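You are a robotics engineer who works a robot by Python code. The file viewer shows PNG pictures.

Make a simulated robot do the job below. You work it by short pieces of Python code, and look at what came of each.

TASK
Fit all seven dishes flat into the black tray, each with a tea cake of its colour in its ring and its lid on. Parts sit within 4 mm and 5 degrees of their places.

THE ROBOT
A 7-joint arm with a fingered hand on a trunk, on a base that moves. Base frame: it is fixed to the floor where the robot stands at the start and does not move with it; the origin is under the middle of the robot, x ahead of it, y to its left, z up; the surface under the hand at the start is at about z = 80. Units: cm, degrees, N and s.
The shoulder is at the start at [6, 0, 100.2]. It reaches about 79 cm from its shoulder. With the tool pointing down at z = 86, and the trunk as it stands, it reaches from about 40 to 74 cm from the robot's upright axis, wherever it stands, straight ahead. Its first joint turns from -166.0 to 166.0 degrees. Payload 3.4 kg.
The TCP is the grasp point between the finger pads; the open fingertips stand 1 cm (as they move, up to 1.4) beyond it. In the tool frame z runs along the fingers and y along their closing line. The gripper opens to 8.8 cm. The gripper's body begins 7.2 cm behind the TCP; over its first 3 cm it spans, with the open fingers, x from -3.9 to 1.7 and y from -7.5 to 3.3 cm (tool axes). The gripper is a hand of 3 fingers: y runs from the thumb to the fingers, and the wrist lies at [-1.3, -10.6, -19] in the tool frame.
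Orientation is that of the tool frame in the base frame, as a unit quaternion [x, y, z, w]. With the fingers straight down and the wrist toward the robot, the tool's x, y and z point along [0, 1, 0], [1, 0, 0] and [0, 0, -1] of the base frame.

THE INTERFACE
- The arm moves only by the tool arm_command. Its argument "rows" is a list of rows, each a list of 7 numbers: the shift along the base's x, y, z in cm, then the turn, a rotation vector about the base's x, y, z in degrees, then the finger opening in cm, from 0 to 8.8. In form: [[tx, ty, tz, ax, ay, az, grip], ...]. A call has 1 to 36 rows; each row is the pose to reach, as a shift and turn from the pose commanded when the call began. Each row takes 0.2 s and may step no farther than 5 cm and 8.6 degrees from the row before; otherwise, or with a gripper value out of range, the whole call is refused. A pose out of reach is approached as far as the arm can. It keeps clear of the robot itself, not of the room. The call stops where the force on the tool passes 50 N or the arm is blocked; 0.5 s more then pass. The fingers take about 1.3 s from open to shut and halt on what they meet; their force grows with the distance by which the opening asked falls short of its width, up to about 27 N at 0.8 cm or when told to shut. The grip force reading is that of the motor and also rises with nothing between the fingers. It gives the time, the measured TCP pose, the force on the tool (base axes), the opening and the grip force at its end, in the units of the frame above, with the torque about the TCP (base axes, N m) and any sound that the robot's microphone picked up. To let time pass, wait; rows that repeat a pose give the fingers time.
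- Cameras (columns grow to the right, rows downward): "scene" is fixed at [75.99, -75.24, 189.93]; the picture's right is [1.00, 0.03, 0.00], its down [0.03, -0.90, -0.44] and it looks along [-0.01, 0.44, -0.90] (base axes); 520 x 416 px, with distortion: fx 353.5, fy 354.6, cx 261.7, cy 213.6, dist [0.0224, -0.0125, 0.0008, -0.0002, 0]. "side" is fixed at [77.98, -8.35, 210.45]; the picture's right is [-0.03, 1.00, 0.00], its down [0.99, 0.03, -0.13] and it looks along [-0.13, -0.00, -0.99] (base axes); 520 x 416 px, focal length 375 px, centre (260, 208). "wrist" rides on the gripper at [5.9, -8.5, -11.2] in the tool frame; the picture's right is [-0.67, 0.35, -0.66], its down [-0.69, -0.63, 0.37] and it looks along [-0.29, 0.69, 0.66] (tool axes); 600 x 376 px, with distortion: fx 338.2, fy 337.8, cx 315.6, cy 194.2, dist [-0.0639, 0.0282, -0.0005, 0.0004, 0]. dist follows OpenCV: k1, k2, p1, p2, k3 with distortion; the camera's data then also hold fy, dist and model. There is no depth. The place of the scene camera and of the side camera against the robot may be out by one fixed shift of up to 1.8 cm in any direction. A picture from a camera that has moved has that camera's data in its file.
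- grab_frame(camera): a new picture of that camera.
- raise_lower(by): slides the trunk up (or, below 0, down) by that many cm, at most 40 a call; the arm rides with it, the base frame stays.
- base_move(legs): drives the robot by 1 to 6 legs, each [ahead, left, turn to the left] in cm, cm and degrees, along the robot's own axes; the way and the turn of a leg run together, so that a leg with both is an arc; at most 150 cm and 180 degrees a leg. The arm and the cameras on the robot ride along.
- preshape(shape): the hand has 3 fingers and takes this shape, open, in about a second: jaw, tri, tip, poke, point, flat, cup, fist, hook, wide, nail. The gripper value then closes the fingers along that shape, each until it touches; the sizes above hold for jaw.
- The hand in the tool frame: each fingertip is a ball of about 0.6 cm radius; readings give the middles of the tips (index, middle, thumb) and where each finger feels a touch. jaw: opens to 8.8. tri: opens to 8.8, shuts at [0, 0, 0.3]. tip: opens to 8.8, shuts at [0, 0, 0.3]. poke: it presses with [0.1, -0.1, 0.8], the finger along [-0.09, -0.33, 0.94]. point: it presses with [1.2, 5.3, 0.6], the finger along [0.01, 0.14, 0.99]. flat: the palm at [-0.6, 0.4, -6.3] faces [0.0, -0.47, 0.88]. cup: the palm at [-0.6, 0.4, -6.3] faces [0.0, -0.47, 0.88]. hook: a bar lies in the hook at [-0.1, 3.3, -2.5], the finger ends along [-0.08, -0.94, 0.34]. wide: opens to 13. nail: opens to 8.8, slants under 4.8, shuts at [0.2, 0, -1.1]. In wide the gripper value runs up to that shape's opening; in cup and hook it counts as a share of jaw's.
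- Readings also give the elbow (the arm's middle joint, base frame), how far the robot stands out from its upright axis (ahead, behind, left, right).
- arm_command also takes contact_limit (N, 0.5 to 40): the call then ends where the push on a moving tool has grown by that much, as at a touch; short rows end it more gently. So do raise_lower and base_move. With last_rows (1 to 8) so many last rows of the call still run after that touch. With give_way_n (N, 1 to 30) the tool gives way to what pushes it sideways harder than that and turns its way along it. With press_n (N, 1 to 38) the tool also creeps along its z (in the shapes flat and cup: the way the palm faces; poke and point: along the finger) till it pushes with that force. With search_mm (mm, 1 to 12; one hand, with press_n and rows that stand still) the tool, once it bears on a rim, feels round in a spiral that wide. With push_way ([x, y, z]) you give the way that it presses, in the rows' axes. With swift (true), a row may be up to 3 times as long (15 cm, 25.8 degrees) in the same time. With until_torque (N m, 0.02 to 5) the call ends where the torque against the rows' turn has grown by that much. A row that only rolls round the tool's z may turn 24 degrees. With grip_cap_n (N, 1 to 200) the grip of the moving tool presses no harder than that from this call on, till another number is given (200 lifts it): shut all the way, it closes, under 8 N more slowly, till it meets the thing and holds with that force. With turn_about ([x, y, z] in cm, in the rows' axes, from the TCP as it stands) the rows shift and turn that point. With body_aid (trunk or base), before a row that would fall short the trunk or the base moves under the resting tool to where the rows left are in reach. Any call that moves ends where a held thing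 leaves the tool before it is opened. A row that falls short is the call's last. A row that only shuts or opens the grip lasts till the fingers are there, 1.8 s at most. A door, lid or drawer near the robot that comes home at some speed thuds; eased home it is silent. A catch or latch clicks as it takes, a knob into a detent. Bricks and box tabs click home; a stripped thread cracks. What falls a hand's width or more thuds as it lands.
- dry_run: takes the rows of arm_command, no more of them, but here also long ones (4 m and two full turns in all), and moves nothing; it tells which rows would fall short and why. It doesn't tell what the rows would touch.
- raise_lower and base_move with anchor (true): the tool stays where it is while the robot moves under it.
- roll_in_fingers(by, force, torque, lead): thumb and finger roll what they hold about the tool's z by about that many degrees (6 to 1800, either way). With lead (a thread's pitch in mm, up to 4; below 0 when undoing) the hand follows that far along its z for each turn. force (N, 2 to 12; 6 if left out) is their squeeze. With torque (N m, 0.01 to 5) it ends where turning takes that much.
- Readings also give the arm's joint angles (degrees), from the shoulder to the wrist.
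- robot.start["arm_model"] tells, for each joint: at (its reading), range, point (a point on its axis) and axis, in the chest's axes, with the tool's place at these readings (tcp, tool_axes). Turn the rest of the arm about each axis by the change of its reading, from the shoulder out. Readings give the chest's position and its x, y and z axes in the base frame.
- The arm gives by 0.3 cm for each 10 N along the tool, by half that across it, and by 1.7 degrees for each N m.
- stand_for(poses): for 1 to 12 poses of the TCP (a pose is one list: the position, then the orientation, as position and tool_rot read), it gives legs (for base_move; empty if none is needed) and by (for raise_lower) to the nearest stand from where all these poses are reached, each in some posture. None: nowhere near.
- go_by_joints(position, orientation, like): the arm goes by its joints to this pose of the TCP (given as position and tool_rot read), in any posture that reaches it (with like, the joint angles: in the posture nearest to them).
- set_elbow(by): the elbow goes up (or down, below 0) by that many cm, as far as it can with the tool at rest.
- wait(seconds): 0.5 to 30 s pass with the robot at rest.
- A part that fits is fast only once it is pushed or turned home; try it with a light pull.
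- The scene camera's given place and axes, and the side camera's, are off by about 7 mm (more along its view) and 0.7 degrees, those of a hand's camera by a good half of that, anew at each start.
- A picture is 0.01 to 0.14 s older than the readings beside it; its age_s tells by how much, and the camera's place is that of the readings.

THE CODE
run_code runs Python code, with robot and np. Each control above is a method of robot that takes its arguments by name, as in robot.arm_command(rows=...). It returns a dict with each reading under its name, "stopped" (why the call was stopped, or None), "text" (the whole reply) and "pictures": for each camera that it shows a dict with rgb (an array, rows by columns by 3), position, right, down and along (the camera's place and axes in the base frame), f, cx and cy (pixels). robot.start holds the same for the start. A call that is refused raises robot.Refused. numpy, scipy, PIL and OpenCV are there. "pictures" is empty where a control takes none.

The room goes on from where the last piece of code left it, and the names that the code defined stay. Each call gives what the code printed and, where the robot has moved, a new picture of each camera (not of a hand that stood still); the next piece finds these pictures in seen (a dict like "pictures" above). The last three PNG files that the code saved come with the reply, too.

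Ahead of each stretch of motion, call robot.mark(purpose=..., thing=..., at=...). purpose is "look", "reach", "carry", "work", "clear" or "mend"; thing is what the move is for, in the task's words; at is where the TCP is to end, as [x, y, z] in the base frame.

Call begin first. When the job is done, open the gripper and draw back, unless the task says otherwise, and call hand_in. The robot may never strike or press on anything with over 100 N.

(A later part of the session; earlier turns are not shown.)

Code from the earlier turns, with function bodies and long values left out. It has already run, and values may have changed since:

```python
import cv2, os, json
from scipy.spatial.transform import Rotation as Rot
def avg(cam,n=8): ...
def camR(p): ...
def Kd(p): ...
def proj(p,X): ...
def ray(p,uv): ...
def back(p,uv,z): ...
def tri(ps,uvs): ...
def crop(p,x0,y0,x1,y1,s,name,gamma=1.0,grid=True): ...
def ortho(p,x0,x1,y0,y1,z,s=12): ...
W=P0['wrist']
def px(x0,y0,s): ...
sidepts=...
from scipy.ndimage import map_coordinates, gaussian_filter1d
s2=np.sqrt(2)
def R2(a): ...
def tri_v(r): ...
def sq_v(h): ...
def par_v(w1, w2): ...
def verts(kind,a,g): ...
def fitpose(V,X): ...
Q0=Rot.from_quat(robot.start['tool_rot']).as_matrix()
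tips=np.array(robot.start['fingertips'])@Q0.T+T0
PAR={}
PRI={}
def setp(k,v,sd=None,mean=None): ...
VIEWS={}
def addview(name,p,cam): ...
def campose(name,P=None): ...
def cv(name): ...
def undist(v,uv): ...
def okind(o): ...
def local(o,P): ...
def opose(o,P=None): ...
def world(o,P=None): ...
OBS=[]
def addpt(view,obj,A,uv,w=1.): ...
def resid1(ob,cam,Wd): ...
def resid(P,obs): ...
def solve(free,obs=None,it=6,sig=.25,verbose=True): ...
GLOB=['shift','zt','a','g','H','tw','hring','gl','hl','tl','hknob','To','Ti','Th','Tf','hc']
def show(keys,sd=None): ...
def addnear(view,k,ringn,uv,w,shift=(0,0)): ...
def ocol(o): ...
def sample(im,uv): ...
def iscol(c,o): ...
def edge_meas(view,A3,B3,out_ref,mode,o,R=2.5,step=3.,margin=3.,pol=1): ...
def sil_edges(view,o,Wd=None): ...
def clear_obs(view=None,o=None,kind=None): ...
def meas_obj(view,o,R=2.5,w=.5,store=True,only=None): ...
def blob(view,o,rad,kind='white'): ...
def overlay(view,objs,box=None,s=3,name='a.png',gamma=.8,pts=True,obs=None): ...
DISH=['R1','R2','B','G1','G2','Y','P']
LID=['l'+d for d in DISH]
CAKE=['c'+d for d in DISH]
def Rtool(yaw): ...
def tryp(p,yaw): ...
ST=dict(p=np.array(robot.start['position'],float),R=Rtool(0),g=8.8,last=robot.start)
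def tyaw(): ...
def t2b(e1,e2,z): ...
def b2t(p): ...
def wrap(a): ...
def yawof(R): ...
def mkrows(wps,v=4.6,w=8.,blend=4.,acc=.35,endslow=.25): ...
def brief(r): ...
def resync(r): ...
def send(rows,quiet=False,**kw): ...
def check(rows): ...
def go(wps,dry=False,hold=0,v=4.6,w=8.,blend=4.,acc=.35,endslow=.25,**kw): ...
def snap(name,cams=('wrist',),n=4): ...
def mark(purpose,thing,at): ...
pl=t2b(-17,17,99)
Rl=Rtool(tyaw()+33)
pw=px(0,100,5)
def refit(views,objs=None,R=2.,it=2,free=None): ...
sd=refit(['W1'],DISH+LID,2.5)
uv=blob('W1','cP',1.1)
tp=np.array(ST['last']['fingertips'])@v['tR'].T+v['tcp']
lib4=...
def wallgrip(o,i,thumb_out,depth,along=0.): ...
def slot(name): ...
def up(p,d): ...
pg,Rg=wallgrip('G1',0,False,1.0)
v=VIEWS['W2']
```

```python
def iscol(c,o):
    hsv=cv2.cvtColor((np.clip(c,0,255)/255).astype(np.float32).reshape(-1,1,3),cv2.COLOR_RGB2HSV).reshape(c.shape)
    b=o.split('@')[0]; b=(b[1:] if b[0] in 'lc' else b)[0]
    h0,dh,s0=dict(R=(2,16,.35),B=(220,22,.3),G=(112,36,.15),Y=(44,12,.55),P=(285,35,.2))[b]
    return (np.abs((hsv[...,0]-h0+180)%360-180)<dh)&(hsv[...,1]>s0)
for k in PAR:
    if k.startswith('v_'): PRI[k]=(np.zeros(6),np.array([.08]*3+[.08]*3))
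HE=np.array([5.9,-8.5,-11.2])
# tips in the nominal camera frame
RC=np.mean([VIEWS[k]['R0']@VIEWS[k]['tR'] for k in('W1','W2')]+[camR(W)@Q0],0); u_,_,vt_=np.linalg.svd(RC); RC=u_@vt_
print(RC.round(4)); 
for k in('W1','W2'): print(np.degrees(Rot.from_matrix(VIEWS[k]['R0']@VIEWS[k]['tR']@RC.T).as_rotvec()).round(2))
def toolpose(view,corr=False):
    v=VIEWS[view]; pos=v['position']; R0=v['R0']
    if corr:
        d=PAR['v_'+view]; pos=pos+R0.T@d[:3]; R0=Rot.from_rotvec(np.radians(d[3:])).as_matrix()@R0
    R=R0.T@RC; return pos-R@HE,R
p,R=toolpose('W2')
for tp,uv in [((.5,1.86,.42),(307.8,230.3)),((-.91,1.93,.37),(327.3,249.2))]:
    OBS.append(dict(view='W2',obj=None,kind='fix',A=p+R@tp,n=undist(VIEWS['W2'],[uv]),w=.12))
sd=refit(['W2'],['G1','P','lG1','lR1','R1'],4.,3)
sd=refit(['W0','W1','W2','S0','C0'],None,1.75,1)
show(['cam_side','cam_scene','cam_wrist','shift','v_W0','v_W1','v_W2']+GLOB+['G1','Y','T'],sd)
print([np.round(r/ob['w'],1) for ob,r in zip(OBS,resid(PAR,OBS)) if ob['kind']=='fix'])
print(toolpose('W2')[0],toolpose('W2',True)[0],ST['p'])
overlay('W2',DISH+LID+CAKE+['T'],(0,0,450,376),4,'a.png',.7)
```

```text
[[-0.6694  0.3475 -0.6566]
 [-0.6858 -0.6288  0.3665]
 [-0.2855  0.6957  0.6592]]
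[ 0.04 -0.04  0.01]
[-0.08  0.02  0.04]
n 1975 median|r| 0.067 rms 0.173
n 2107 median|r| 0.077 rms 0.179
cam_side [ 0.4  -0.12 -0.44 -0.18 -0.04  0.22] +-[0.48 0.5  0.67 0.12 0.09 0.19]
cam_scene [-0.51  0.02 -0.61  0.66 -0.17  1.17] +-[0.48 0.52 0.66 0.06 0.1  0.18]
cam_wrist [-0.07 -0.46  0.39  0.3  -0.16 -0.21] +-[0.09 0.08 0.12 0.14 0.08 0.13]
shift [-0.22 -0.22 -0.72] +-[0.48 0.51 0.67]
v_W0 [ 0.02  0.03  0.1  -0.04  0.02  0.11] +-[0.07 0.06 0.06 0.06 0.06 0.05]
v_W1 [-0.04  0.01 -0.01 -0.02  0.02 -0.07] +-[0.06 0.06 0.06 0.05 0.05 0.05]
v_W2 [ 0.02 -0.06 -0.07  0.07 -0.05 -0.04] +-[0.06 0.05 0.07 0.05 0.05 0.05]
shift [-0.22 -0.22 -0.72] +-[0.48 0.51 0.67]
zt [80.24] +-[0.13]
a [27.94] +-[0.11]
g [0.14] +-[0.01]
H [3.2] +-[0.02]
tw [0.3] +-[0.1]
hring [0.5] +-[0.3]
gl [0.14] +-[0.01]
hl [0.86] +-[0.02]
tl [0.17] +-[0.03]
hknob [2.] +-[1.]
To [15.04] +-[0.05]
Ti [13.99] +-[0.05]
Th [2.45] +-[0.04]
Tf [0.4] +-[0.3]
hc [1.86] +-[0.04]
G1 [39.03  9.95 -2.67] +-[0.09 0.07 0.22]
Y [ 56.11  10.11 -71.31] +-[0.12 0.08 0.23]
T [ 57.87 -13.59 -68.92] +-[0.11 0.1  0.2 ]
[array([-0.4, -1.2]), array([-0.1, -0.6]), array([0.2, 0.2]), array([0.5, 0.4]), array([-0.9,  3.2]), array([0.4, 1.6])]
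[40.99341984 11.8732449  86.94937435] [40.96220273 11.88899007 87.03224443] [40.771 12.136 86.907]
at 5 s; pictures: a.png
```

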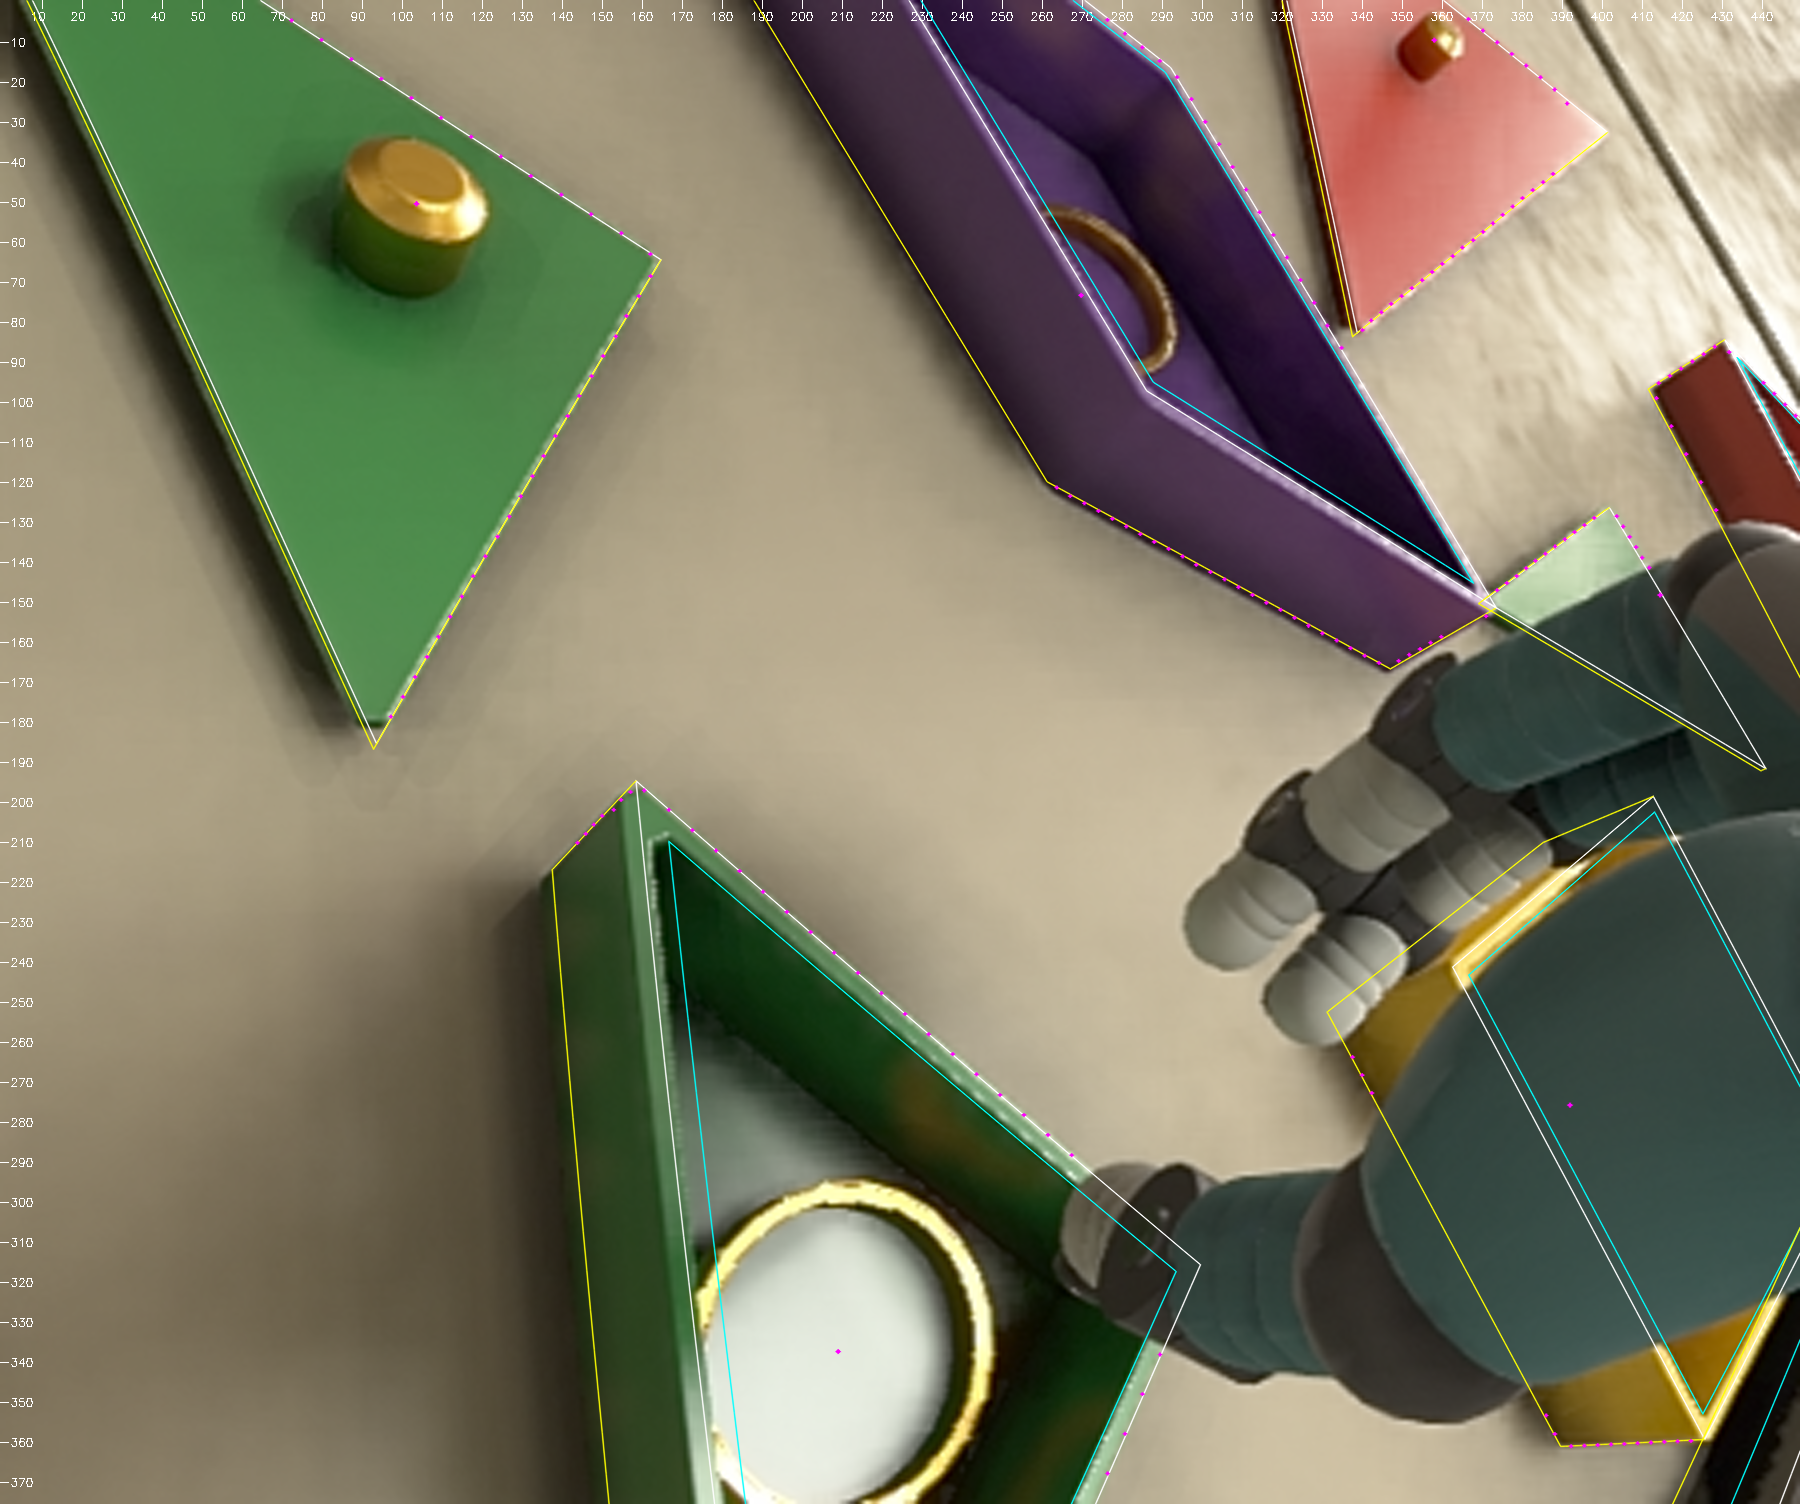

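```python
lib5=r'''
def edge_meas(view,A3,B3,out_ref,mode,o,R=2.5,step=3.,margin=3.,pol=1):
    p=cv(view); im=VIEWS[view]['rgb']; h,w=im.shape[:2]; Rm=camR(p); wr=VIEWS[view]['cam']=='wrist'
    L=np.linalg.norm(B3-A3); cut=min(.2,.6/L)
    ts=np.linspace(cut,1-cut,400); X=A3+(B3-A3)*ts[:,None]; c=(X-p['position'])@Rm.T
    ok=(c[:,2]>3)&(np.hypot(c[:,0],c[:,1])<1.25*c[:,2])
    if ok.sum()<5: return np.zeros((0,2))
    uv=proj(p,X[ok]); ok=(uv[:,0]>3)&(uv[:,0]<w-4)&(uv[:,1]>3)&(uv[:,1]<h-4); uv=uv[ok]
    if len(uv)<5: return np.zeros((0,2))
    s=np.r_[0,np.cumsum(np.linalg.norm(np.diff(uv,axis=0),axis=1))]; margin=1.5
    if s[-1]<2*margin+1: return np.zeros((0,2))
    n=int(min(24,max(2,(s[-1]-2*margin)/step+1))); ss=np.linspace(margin,s[-1]-margin,n)
    q=np.c_[np.interp(ss,s,uv[:,0]),np.interp(ss,s,uv[:,1])]
    q2=np.c_[np.interp(ss+.5,s,uv[:,0]),np.interp(ss+.5,s,uv[:,1])]; t=q2-q; t/=np.linalg.norm(t,axis=1)[:,None]
    nn=np.c_[t[:,1],-t[:,0]]
    if np.mean(((q-out_ref)*nn).sum(1))<0: nn=-nn
    d=np.arange(-R-2.5,R+2.51,.25); res=[]
    for qi,ti,ni in zip(q,t,nn):
        if wr and HANDMASK is not None and HANDMASK[int(qi[1]),int(qi[0])]: continue
        g=qi+d[:,None,None]*ni+np.arange(-1.5,1.6,.75)[None,:,None]*ti
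        if g[...,0].min()<0 or g[...,1].min()<0 or g[...,0].max()>w-1 or g[...,1].max()>h-1: continue
        pr=sample(im,g).mean(1); thr=3
        if mode=='col':
            bg=np.array([1,.91,.72]) if not wr else np.array([1,.92,.76]); bg/=np.linalg.norm(bg)
            oc=ocol(o); wv=oc-bg*(oc@bg); wv/=np.linalg.norm(wv); f=pr@wv
            if wr: f=f/(pr.mean(1)+25)*100; thr=2.5
        elif mode=='rim': f=pol*np.sqrt(pr.mean(1)+2)*16; thr=4
        else: f=-pol*pr.mean(1); thr=5
        gr=-gaussian_filter1d(f,2. if wr else 1.5,order=1)*4
        m=np.abs(d)<=R; i=np.argmax(np.where(m,gr,-1e9))
        if gr[i]<thr or gr[i]<gr[i-1] or gr[i]<gr[i+1]: continue
        lo=i;hi=i
        while lo>0 and gr[lo-1]>.4*gr[i] and i-lo<7: lo-=1
        while hi<len(d)-1 and gr[hi+1]>.4*gr[i] and hi-i<7: hi+=1
        ww=gr[lo:hi+1]-.4*gr[i]; e=(ww*d[lo:hi+1]).sum()/ww.sum()
        ci=pr[max(0,i-7)]; co=pr[min(len(d)-1,i+9)]
        if mode=='col' and (not iscol(ci[None],o)[0] or iscol(co[None],o)[0]): continue
        if mode=='rim' and not o.startswith('T') and not (iscol(ci[None],o)[0] or iscol(co[None],o)[0]): continue
        res.append(qi+e*ni)
    return np.array(res).reshape(-1,2)
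def meas_obj(view,o,R=2.5,w=.5,store=True,only=None,rim=True):
    Wd=world(o); E,front=sil_edges(view,o,Wd); p=cv(view); out=[]; wr=VIEWS[view]['cam']=='wrist'; t=okind(o)[0]
    cen=(Wd['top'].mean(0)+Wd['bot'].mean(0))/2; n=len(front)
    jobs=[(A,B,'lum' if t=='T' else 'col',1) for A,B in E if A[0]==B[0] and not(t=='T' and A[0]=='bot')]
    if wr and rim and t in('dish','T'):
        for i in range(n):
            j=(i+1)%n; m=(Wd['top'][i]+Wd['top'][j])/2; mi=(Wd['itop'][i]+Wd['itop'][j])/2
            if np.linalg.norm(m-p['position'])>(30 if t=='dish' else 70): continue
            nrm=(m-mi)-(Wd['top'][j]-Wd['top'][i])*((m-mi)@(Wd['top'][j]-Wd['top'][i]))/np.sum((Wd['top'][j]-Wd['top'][i])**2); nrm/=np.linalg.norm(nrm)
            vd=(p['position']-m)/np.linalg.norm(p['position']-m)
            if nrm@vd>.12: jobs.append((('top',i),('top',j),'rim',1))
            if nrm@vd<-.12: jobs.append((('itop',i),('itop',j),'rim',-1))
    for A,B,mode,pol in jobs:
        if only and not only(A,B): continue
        a,b=Wd[A[0]][A[1]],Wd[B[0]][B[1]]; m=(a+b)/2; cc_=Wd[A[0]].mean(0); ref=m+(cc_-m)*.3
        if (camR(p)@(ref-p['position']))[2]<3: continue
        uv=edge_meas(view,a,b,proj(p,ref)[0],mode,o,R,pol=pol)
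        if len(uv)>=2:
            ww=w if not wr else w*.6
            out.append(dict(view=view,obj=o,kind='edge',A=A,B=B,uv=uv,n=undist(VIEWS[view],uv),w=ww,mode=mode))
    if store: clear_obs(view,o,'edge'); OBS.extend(out)
    return out
def resid1(ob,cam,Wd):
    pos,R=cam; v=VIEWS[ob['view']]; f=v['f']
    if ob['kind']=='fix':
        c=R@(ob['A']-pos); return (c[:2]/c[2]-ob['n'][0])*f*ob['w']
    A=R@(Wd[ob['A'][0]][ob['A'][1]]-pos)
    if ob['kind']=='pt': return (A[:2]/A[2]-ob['n'][0])*f*ob['w']
    B=R@(Wd[ob['B'][0]][ob['B'][1]]-pos)
    l=np.array([A[1]*B[2]-A[2]*B[1],A[2]*B[0]-A[0]*B[2],A[0]*B[1]-A[1]*B[0]]); l/=np.hypot(l[0],l[1])
    b=PAR['bias'][dict(side=0,scene=1,wrist=2)[v['cam']]] if ob.get('mode')=='col' else 0
    return ((ob['n']@l[:2]+l[2])*f-b)*ob['w']
def local(o,P):
    t,k=okind(o); a=P['a'][0]
    def ring(V,z): return np.c_[V,np.full(len(V),z)]
    if t=='dish':
        g=P['g'][0]+P['dg']['LMSQP'.index(k)]; H=P['H'][0]
        return dict(top=ring(verts(k,a,g),H),bot=ring(verts(k,a,g),0),itop=ring(verts(k,a,g+P['tw'][0]),H),c=np.array([[0,0,P['hring'][0]]]))
    if t=='lid':
        g=P['gl'][0]+P['dg']['LMSQP'.index(k)]
        return dict(top=ring(verts(k,a,g),P['hl'][0]),bot=ring(verts(k,a,g),P['hl'][0]-P['tl'][0]),c=np.array([[0,0,P['hknob'][0]]]))
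    if t=='T':
        return dict(top=ring(sq_v(P['To'][0]),P['Th'][0]),bot=ring(sq_v(P['To'][0]),0),itop=ring(sq_v(P['Ti'][0]),P['Th'][0]),ibot=ring(sq_v(P['Ti'][0]),P['Tf'][0]))
    if t=='cake': return dict(c=np.array([[0,0,P['hc'][0]]]))
'''
exec(lib5)
setp('bias',np.zeros(3),.3);setp('dg',np.zeros(5),.02);GLOB+=['bias','dg']
m=np.zeros((376,600),np.uint8)
cv2.fillPoly(m,[np.array([(290,222),(325,188),(352,160),(420,126),(460,128),(600,190),(600,376),(535,376),(480,312),(375,361),(310,350),(258,320),(262,290),(290,280),(305,265),(290,240)],np.int32)],1)
HANDMASK=m>0
OBS[:]=[b for b in OBS if not(b['kind']=='pt' and b['A'][0]!='c')]
for it in range(4):
    for v in ['S0','C0','W0','W1','W2']:
        for o in DISH+LID+['T']: meas_obj(v,o,(4 if v=='W2' else 2.25) if it<2 else 2.)
    sd=solve(list(PAR),verbose=it==3)
show(['cam_side','cam_scene','cam_wrist','v_W0','v_W1','v_W2']+GLOB+['G1','Y','T'],sd)
print([np.round(r/ob['w'],1) for ob,r in zip(OBS,resid(PAR,OBS)) if ob['kind']=='fix'])
overlay('W2',DISH+LID+CAKE+['T'],(0,0,450,376),4,'a.png',.7);overlay('W0',DISH+LID+CAKE+['T'],(0,0,400,376),4,'b.png',.7)
```

```text
n 2295 median|r| 0.07 rms 0.132
cam_side [ 0.31 -0.05 -0.55 -0.16  0.08  0.3 ] +-[0.48 0.5  0.67 0.13 0.09 0.19]
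cam_scene [-0.37  0.05 -0.48  0.78 -0.1   1.21] +-[0.48 0.52 0.66 0.07 0.11 0.18]
cam_wrist [-0.02 -0.47  0.48  0.26 -0.18 -0.26] +-[0.09 0.08 0.13 0.14 0.09 0.13]
v_W0 [ 0.07  0.06  0.07 -0.06  0.05  0.07] +-[0.07 0.06 0.07 0.06 0.06 0.06]
v_W1 [-0.05 -0.09  0.02  0.12 -0.02  0.  ] +-[0.06 0.06 0.06 0.06 0.06 0.05]
v_W2 [-0.01  0.01 -0.07 -0.04 -0.04 -0.08] +-[0.06 0.05 0.07 0.06 0.06 0.05]
shift [-0.13 -0.04 -0.71] +-[0.48 0.51 0.68]
zt [80.33] +-[0.13]
a [27.72] +-[0.25]
g [0.05] +-[0.04]
H [3.05] +-[0.02]
tw [0.25] +-[0.01]
hring [0.5] +-[0.3]
gl [0.16] +-[0.04]
hl [0.82] +-[0.04]
tl [0.47] +-[0.04]
hknob [2.] +-[1.]
To [14.99] +-[0.05]
Ti [14.01] +-[0.05]
Th [2.43] +-[0.03]
Tf [0.4] +-[0.3]
hc [1.82] +-[0.04]
bias [ 0.11  0.07 -0.38] +-[0.04 0.04 0.09]
dg [ 0.01 -0.   -0.   -0.01  0.  ] +-[0.02 0.01 0.02 0.01 0.01]
G1 [38.99  9.97 -2.62] +-[0.1  0.07 0.21]
Y [ 56.12  10.01 -70.78] +-[0.12 0.08 0.3 ]
T [ 57.98 -13.61 -68.82] +-[0.11 0.1  0.21]
[array([-0.7, -1.1]), array([-0.4, -0.6]), array([ 0.1, -0.1]), array([0.4, 0.1]), array([-1.3,  2.8]), array([0.1, 1.3])]
at 5 s; pictures: a.png, b.png
```

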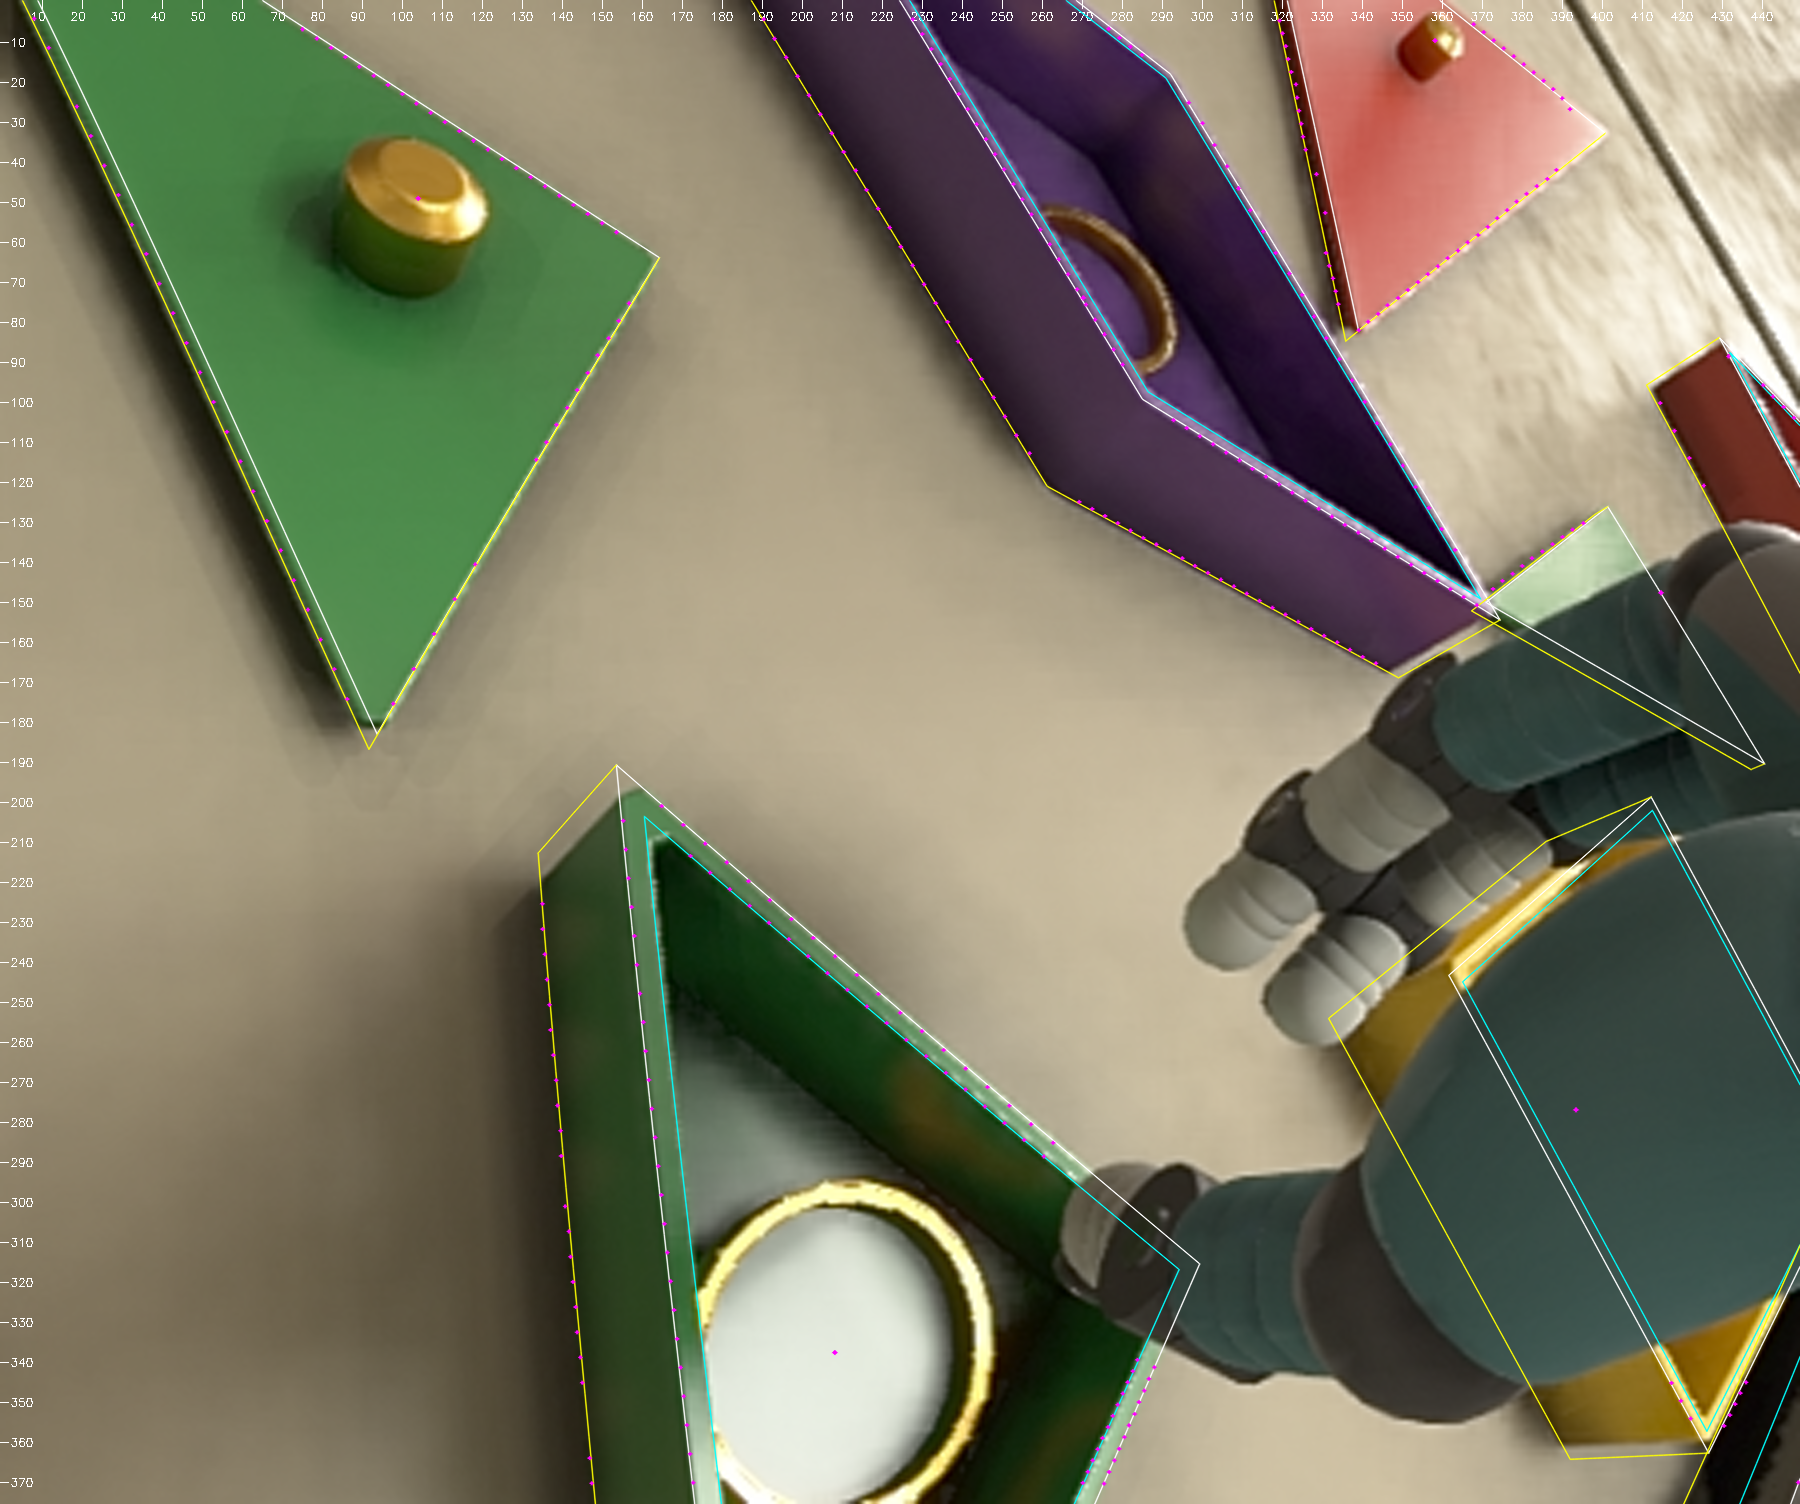

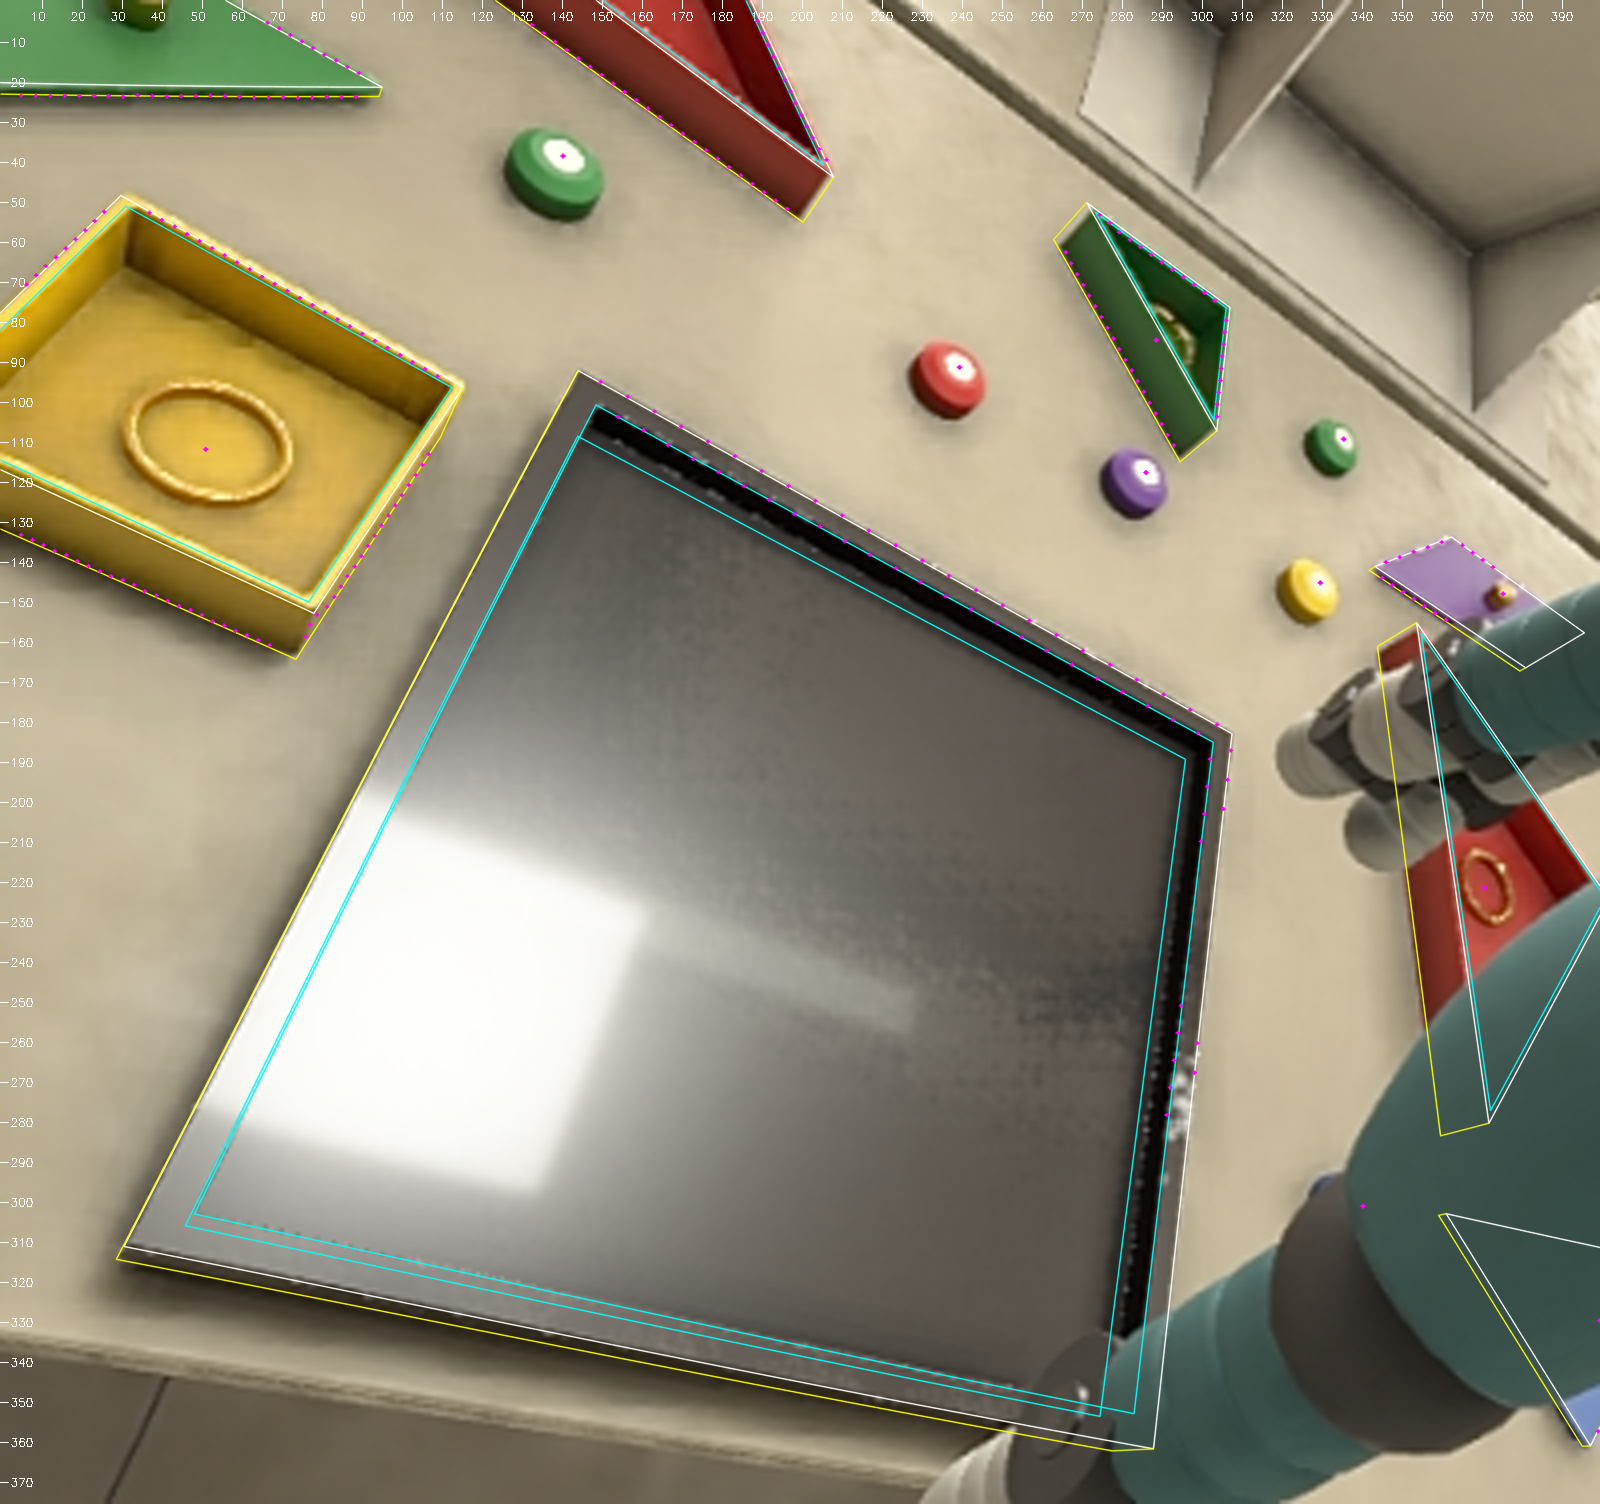

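```python
lib5=lib5.replace("if wr: f=f/(pr.mean(1)+25)*100; thr=2.5","if wr and pr[-4:].mean()<115: f=f/(pr.mean(1)+25)*100; thr=2.5")
exec(lib5)
PRI['dg']=(np.zeros(5),np.ones(5)*.005)
for it in range(3):
    for v in ['S0','C0','W0','W1','W2']:
        for o in DISH+LID+['T']: meas_obj(v,o,2.5 if it<1 else 2.)
    sd=solve(list(PAR),verbose=it==2)
show(['cam_wrist']+GLOB+['G1','Y','T'],sd)
exec(lib4.replace("PAR['g'][0]+.03+.15","PAR['g'][0]+.125"))
pg,Rg=wallgrip('G1',0,False,1.0); print(pg)
r=go([(pg,Rg,2.6)],v=3)
r=send([[0,0,0,0,0,0,0]])
snap('3',('wrist',),6)
print(toolpose('W3')[0],ST['p'])
overlay('W3',['G1','lG1','P'],(0,0,450,376),4,'a.png',.7)
```

```text
n 2312 median|r| 0.066 rms 0.132
cam_wrist [-0.02 -0.45  0.47  0.31 -0.1  -0.25] +-[0.09 0.08 0.13 0.14 0.09 0.13]
shift [-0.19 -0.04 -0.8 ] +-[0.48 0.51 0.68]
zt [80.36] +-[0.13]
a [27.7] +-[0.15]
g [0.05] +-[0.02]
H [3.03] +-[0.02]
tw [0.25] +-[0.01]
hring [0.5] +-[0.3]
gl [0.16] +-[0.02]
hl [0.69] +-[0.04]
tl [0.34] +-[0.04]
hknob [2.] +-[1.]
To [14.96] +-[0.05]
Ti [13.96] +-[0.05]
Th [2.41] +-[0.03]
Tf [0.4] +-[0.3]
hc [1.7] +-[0.04]
bias [0.12 0.08 0.15] +-[0.04 0.04 0.09]
dg [ 0.    0.    0.   -0.   -0.01] +-[0. 0. 0. 0. 0.]
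G1 [38.97  9.96 -2.56] +-[0.1  0.06 0.21]
Y [ 56.07  10.04 -71.14] +-[0.12 0.08 0.3 ]
T [ 57.86 -13.59 -68.86] +-[0.11 0.1  0.21]
[40.7051303  12.05596417 82.68875072]
{'stopped': None, 't': 6.0, 'position': [40.74, 11.95, 82.71], 'force': [0.3, 0.2, 0.2], 'ft_torque': [-0.01, 0.01, 0.0], 'grip_width': 2.5, 'grasp_force': 0.1, 'fingertips': [[0.5, 1.87, 0.41], [-0.89, 1.92, 0.35], [-0.01, -1.96, 0.28]], 'joint angles': [-7.0, 9.2, 0.9, 136.0, 81.6, 20.1, -110.3]} trunk [-47.5, 11.5] base [0.19, 0.05, -0.0]
   {"joints allow a turn about the tool's z of": [10.0, -200.0]}
   meas-cmd [ 0.04 -0.11  0.02] [-0.15 -0.06  0.17]
{'stopped': None, 't': 7.4, 'position': [40.74, 11.96, 82.73], 'force': [-0.9, -0.8, -0.3], 'ft_torque': [0.0, -0.02, 0.02], 'grip_width': 0.01, 'grasp_force': 27.3, 'fingertips': [[0.88, 0.25, 0.29], [-0.81, 0.46, 0.37], [-0.03, -0.58, 0.18]], 'joint angles': [-7.0, 9.1, 0.9, 136.0, 81.7, 20.1, -110.3]} trunk [-47.5, 11.5] base [0.19, 0.05, -0.0]
   {'mean force': [0.01, -0.2, 0.09], 'touch': [[0.65, -0.13, 0.32], [-0.73, 0.17, 0.24], [0.19, -0.35, 0.2]], "joints allow a turn about the tool's z of": [10.0, -200.0]}
   meas-cmd [ 0.04 -0.1   0.04] [-0.15 -0.06  0.17]
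[40.76827544 11.87438841 82.67567056] [40.705 12.056 82.689]
at 7 s; pictures: scene, wrist, side, a.png
```

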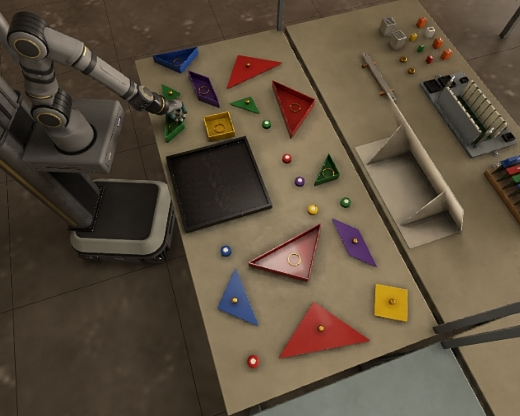

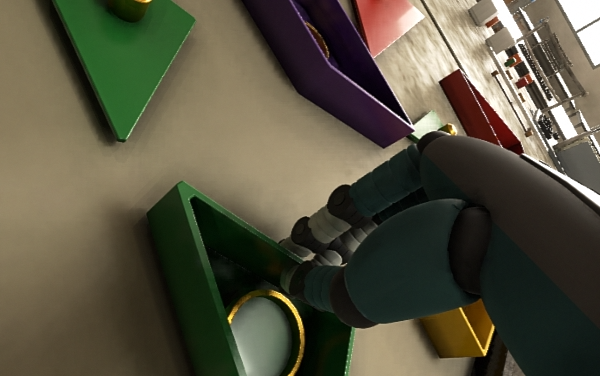

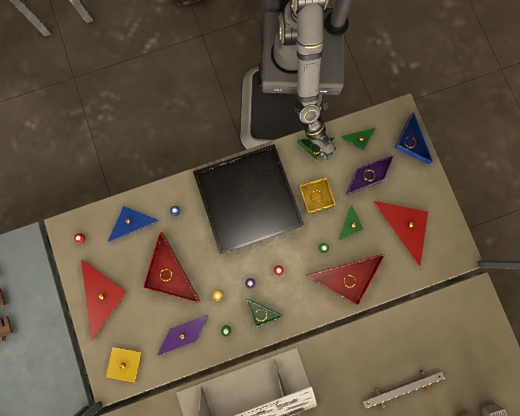

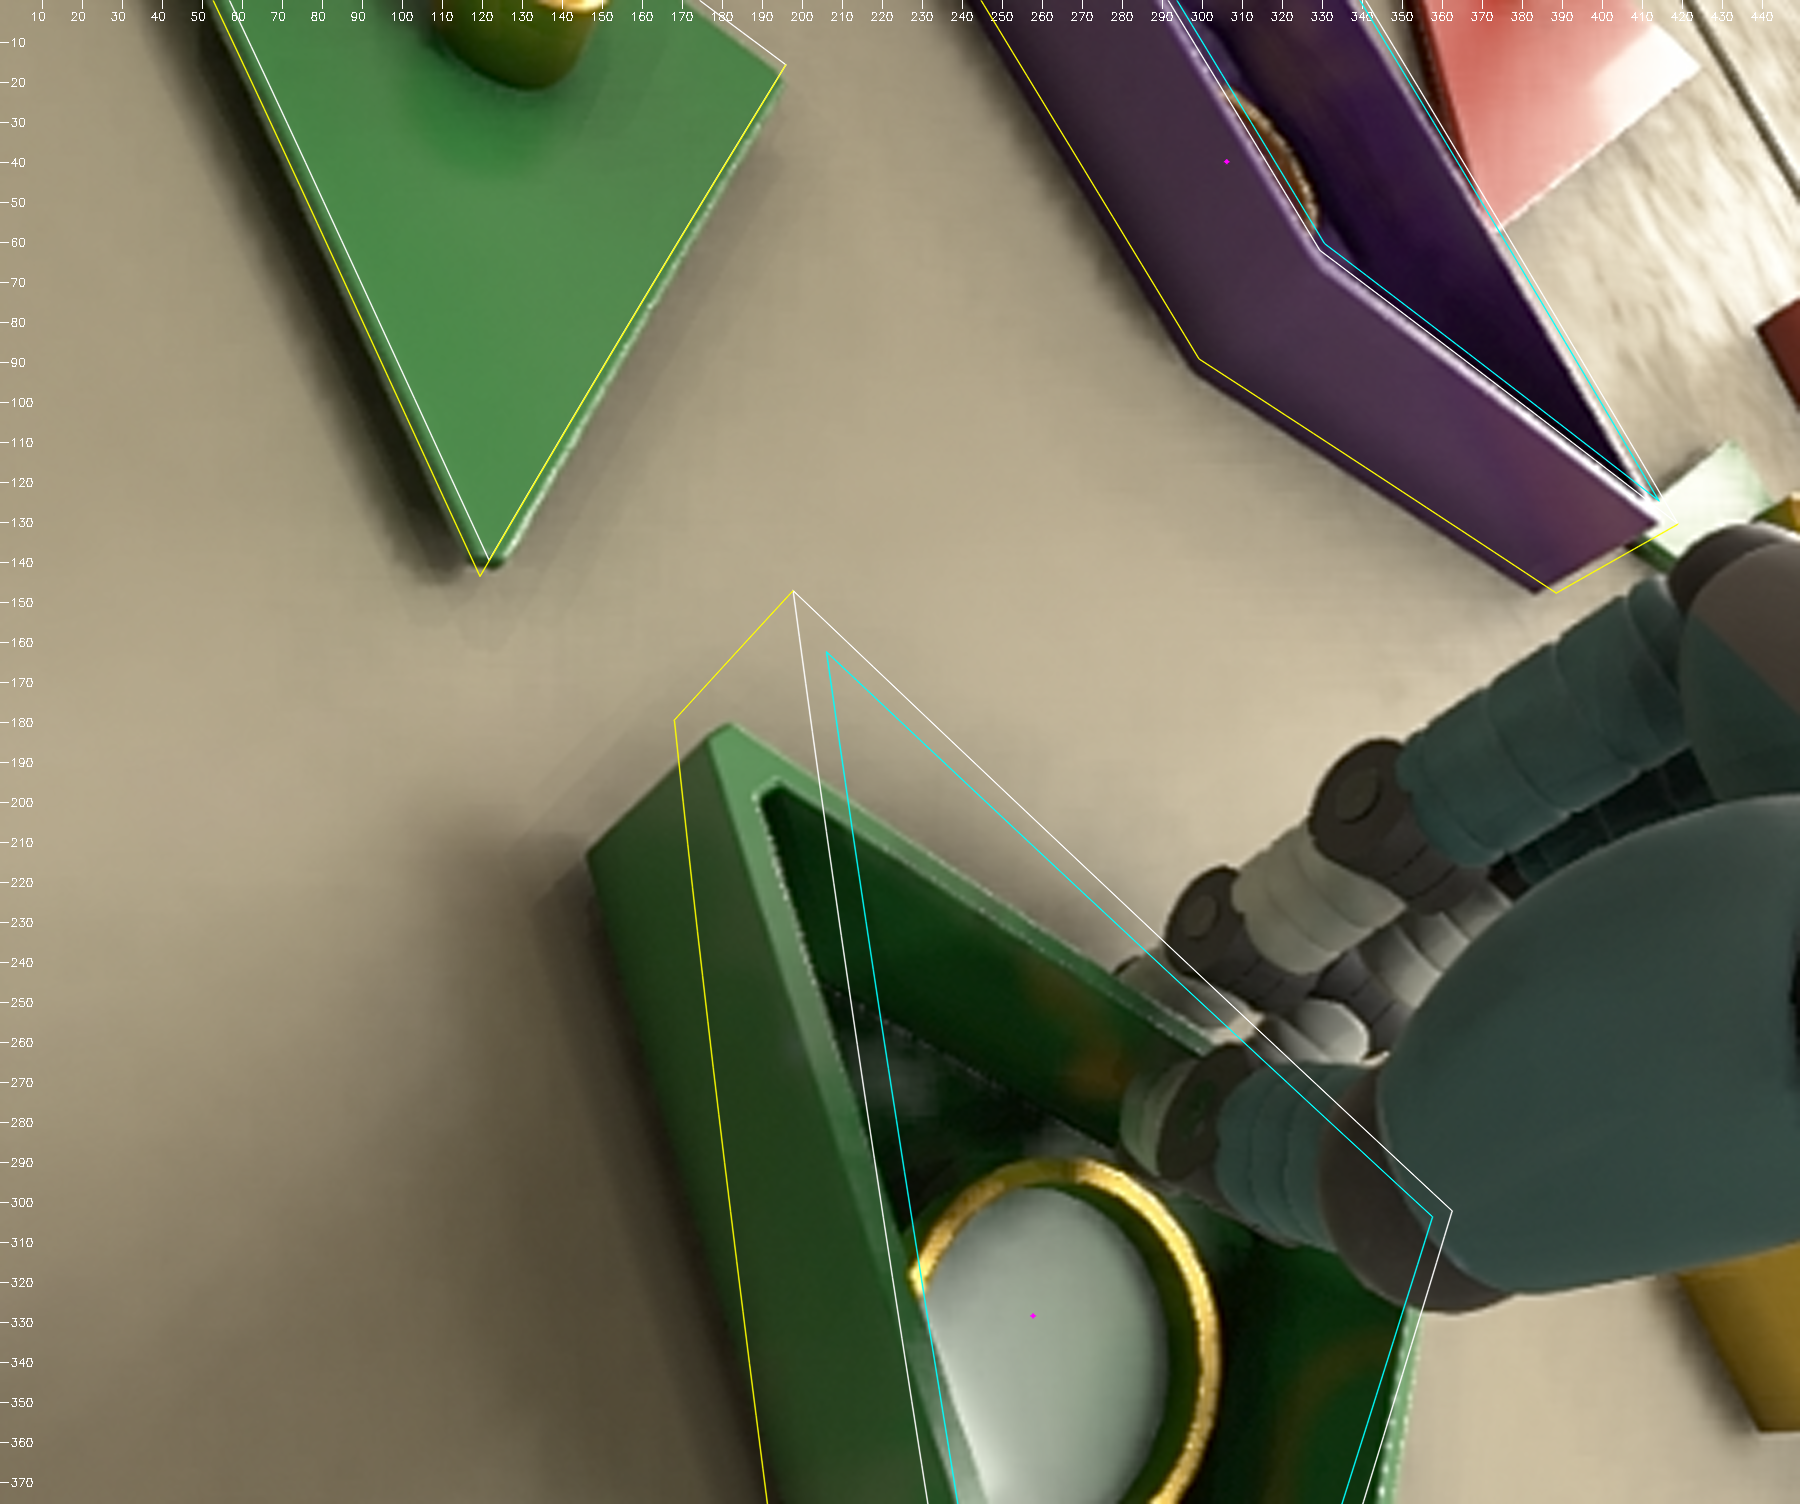

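```python
lib6=r'''
def coarse(view,o,rng=(.6,.6,15),steps=(5,5,13),tilt=0):
    """search x,y,yaw for the best colour overlap"""
    v=VIEWS[view]; im=v['rgb']; ds=2 if v['cam']=='wrist' else 1
    m=iscol(im[::ds,::ds],o).astype(np.float32); valid=np.ones_like(m)
    if v['cam']=='wrist': valid[HANDMASK[::ds,::ds]]=0
    sc=(2*m-1)*valid; p=cv(view); q0=PAR[o].copy(); best=(-1e9,q0); Rm=camR(p)
    for a in np.linspace(-rng[2],rng[2],steps[2]):
        for dx in np.linspace(-rng[0],rng[0],steps[0]):
            for dy in np.linspace(-rng[1],rng[1],steps[1]):
                q=q0.copy(); q[0]+=dx;q[1]+=dy;q[-1]+=a; PAR[o]=q; Wd=world(o)
                X=np.r_[Wd['top'],Wd['bot']]; n=len(Wd['top'])
                X=np.concatenate([A+(np.roll(A,-1,0)-A)*t for A in(Wd['top'],Wd['bot']) for t in np.arange(0,1,.125)])
                c=(X-p['position'])@Rm.T; ok=(c[:,2]>2)&(np.hypot(c[:,0],c[:,1])<1.6*c[:,2])
                if ok.sum()<3: continue
                uv=proj(p,X[ok])/ds; h=cv2.convexHull((uv*8).astype(np.int32)); k=np.zeros(m.shape,np.uint8); cv2.fillConvexPoly(k,h,1,8,3)
                s=(sc*k).sum()
                if s>best[0]: best=(s,q)
    PAR[o]=best[1]; return best[0]
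def set6(name,p,R,sd=(1,1,1,8,8,20)):
    yaw=np.degrees(np.arctan2(R[1,0]-R[0,1],R[0,0]+R[1,1])); rv=np.degrees((Rot.from_euler('z',-yaw,degrees=True)*Rot.from_matrix(R)).as_rotvec())
    setp(name,[*p,rv[0],rv[1],yaw],sd)
def fitobj(views,objs,Rs=(6,4,2.5,2),free=None,extra=(),verbose=True):
    for R in Rs:
        for v in views:
            for o in objs: meas_obj(v,o,R if VIEWS[v]['cam']=='wrist' else min(R,2.25))
        ob=[b for b in OBS if b['view'] in views and (b['obj'] in objs or b['obj'] in extra)]
        if not ob: print('no edges'); return None
        sd=solve(free or list(objs),ob,verbose=verbose and R==Rs[-1],sig=.25 if R<3 else .6)
    return sd
def inhand(view,o):
    p,R=opose(o); tp,tR=toolpose(view,True); return tR.T@(p-tp),tR.T@R
def tooltarget(ih,p,R):
    tR=R@ih[1].T; return p-tR@ih[0],tR
def Rz(a): return Rot.from_euler('z',a,degrees=True).as_matrix()
def slotpose(name,z,dx=0,dy=0,flip=0,scale=27.85/28):
    x,y,a=slot(name); return t2b(x*scale+dx,y*scale+dy,z),Rz(tyaw()+a+flip)
'''
exec(lib6)
m=np.zeros((376,600),np.uint8)
cv2.fillPoly(m,[np.array([(274,240),(288,220),(325,188),(352,160),(420,126),(460,128),(600,190),(600,376),(535,376),(480,312),(375,330),(330,322),(290,305),(276,280),(290,262)],np.int32)],1)
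MASK_SHUT=m>0; MASK_OPEN=HANDMASK.copy(); HANDMASK=MASK_SHUT
sd=fitobj(['W3'],['P','lG1','lR1','R1'],(5,3,2),free=['v_W3']); show(['v_W3'],sd)
set6('G1@h3',*opose('G1')); coarse('W3','G1@h3')
sd=fitobj(['W3'],['G1@h3']); show(['G1@h3'],sd)
ih=inhand('W3','G1@h3'); print(ih[0],Rot.from_matrix(ih[1]).as_euler('zyx',degrees=True))
overlay('W3',['G1@h3','lG1','P'],(0,0,450,376),4,'a.png',.7)
```

```text
n 176 median|r| 0.058 rms 0.138
v_W3 [ 0.05 -0.09 -0.16 -0.07 -0.12 -0.  ] +-[0.02 0.02 0.02 0.03 0.03 0.03]
n 103 median|r| 0.041 rms 0.071
G1@h3 [39.04  9.48 80.4  -0.97  1.5   7.65] +-[0.01 0.03 0.02 1.51 0.21 0.71]
[-0.64613824 -2.88890506  2.47764867] [-125.04394303   -0.24658971 -178.27103495]
at 7 s; pictures: a.png
```

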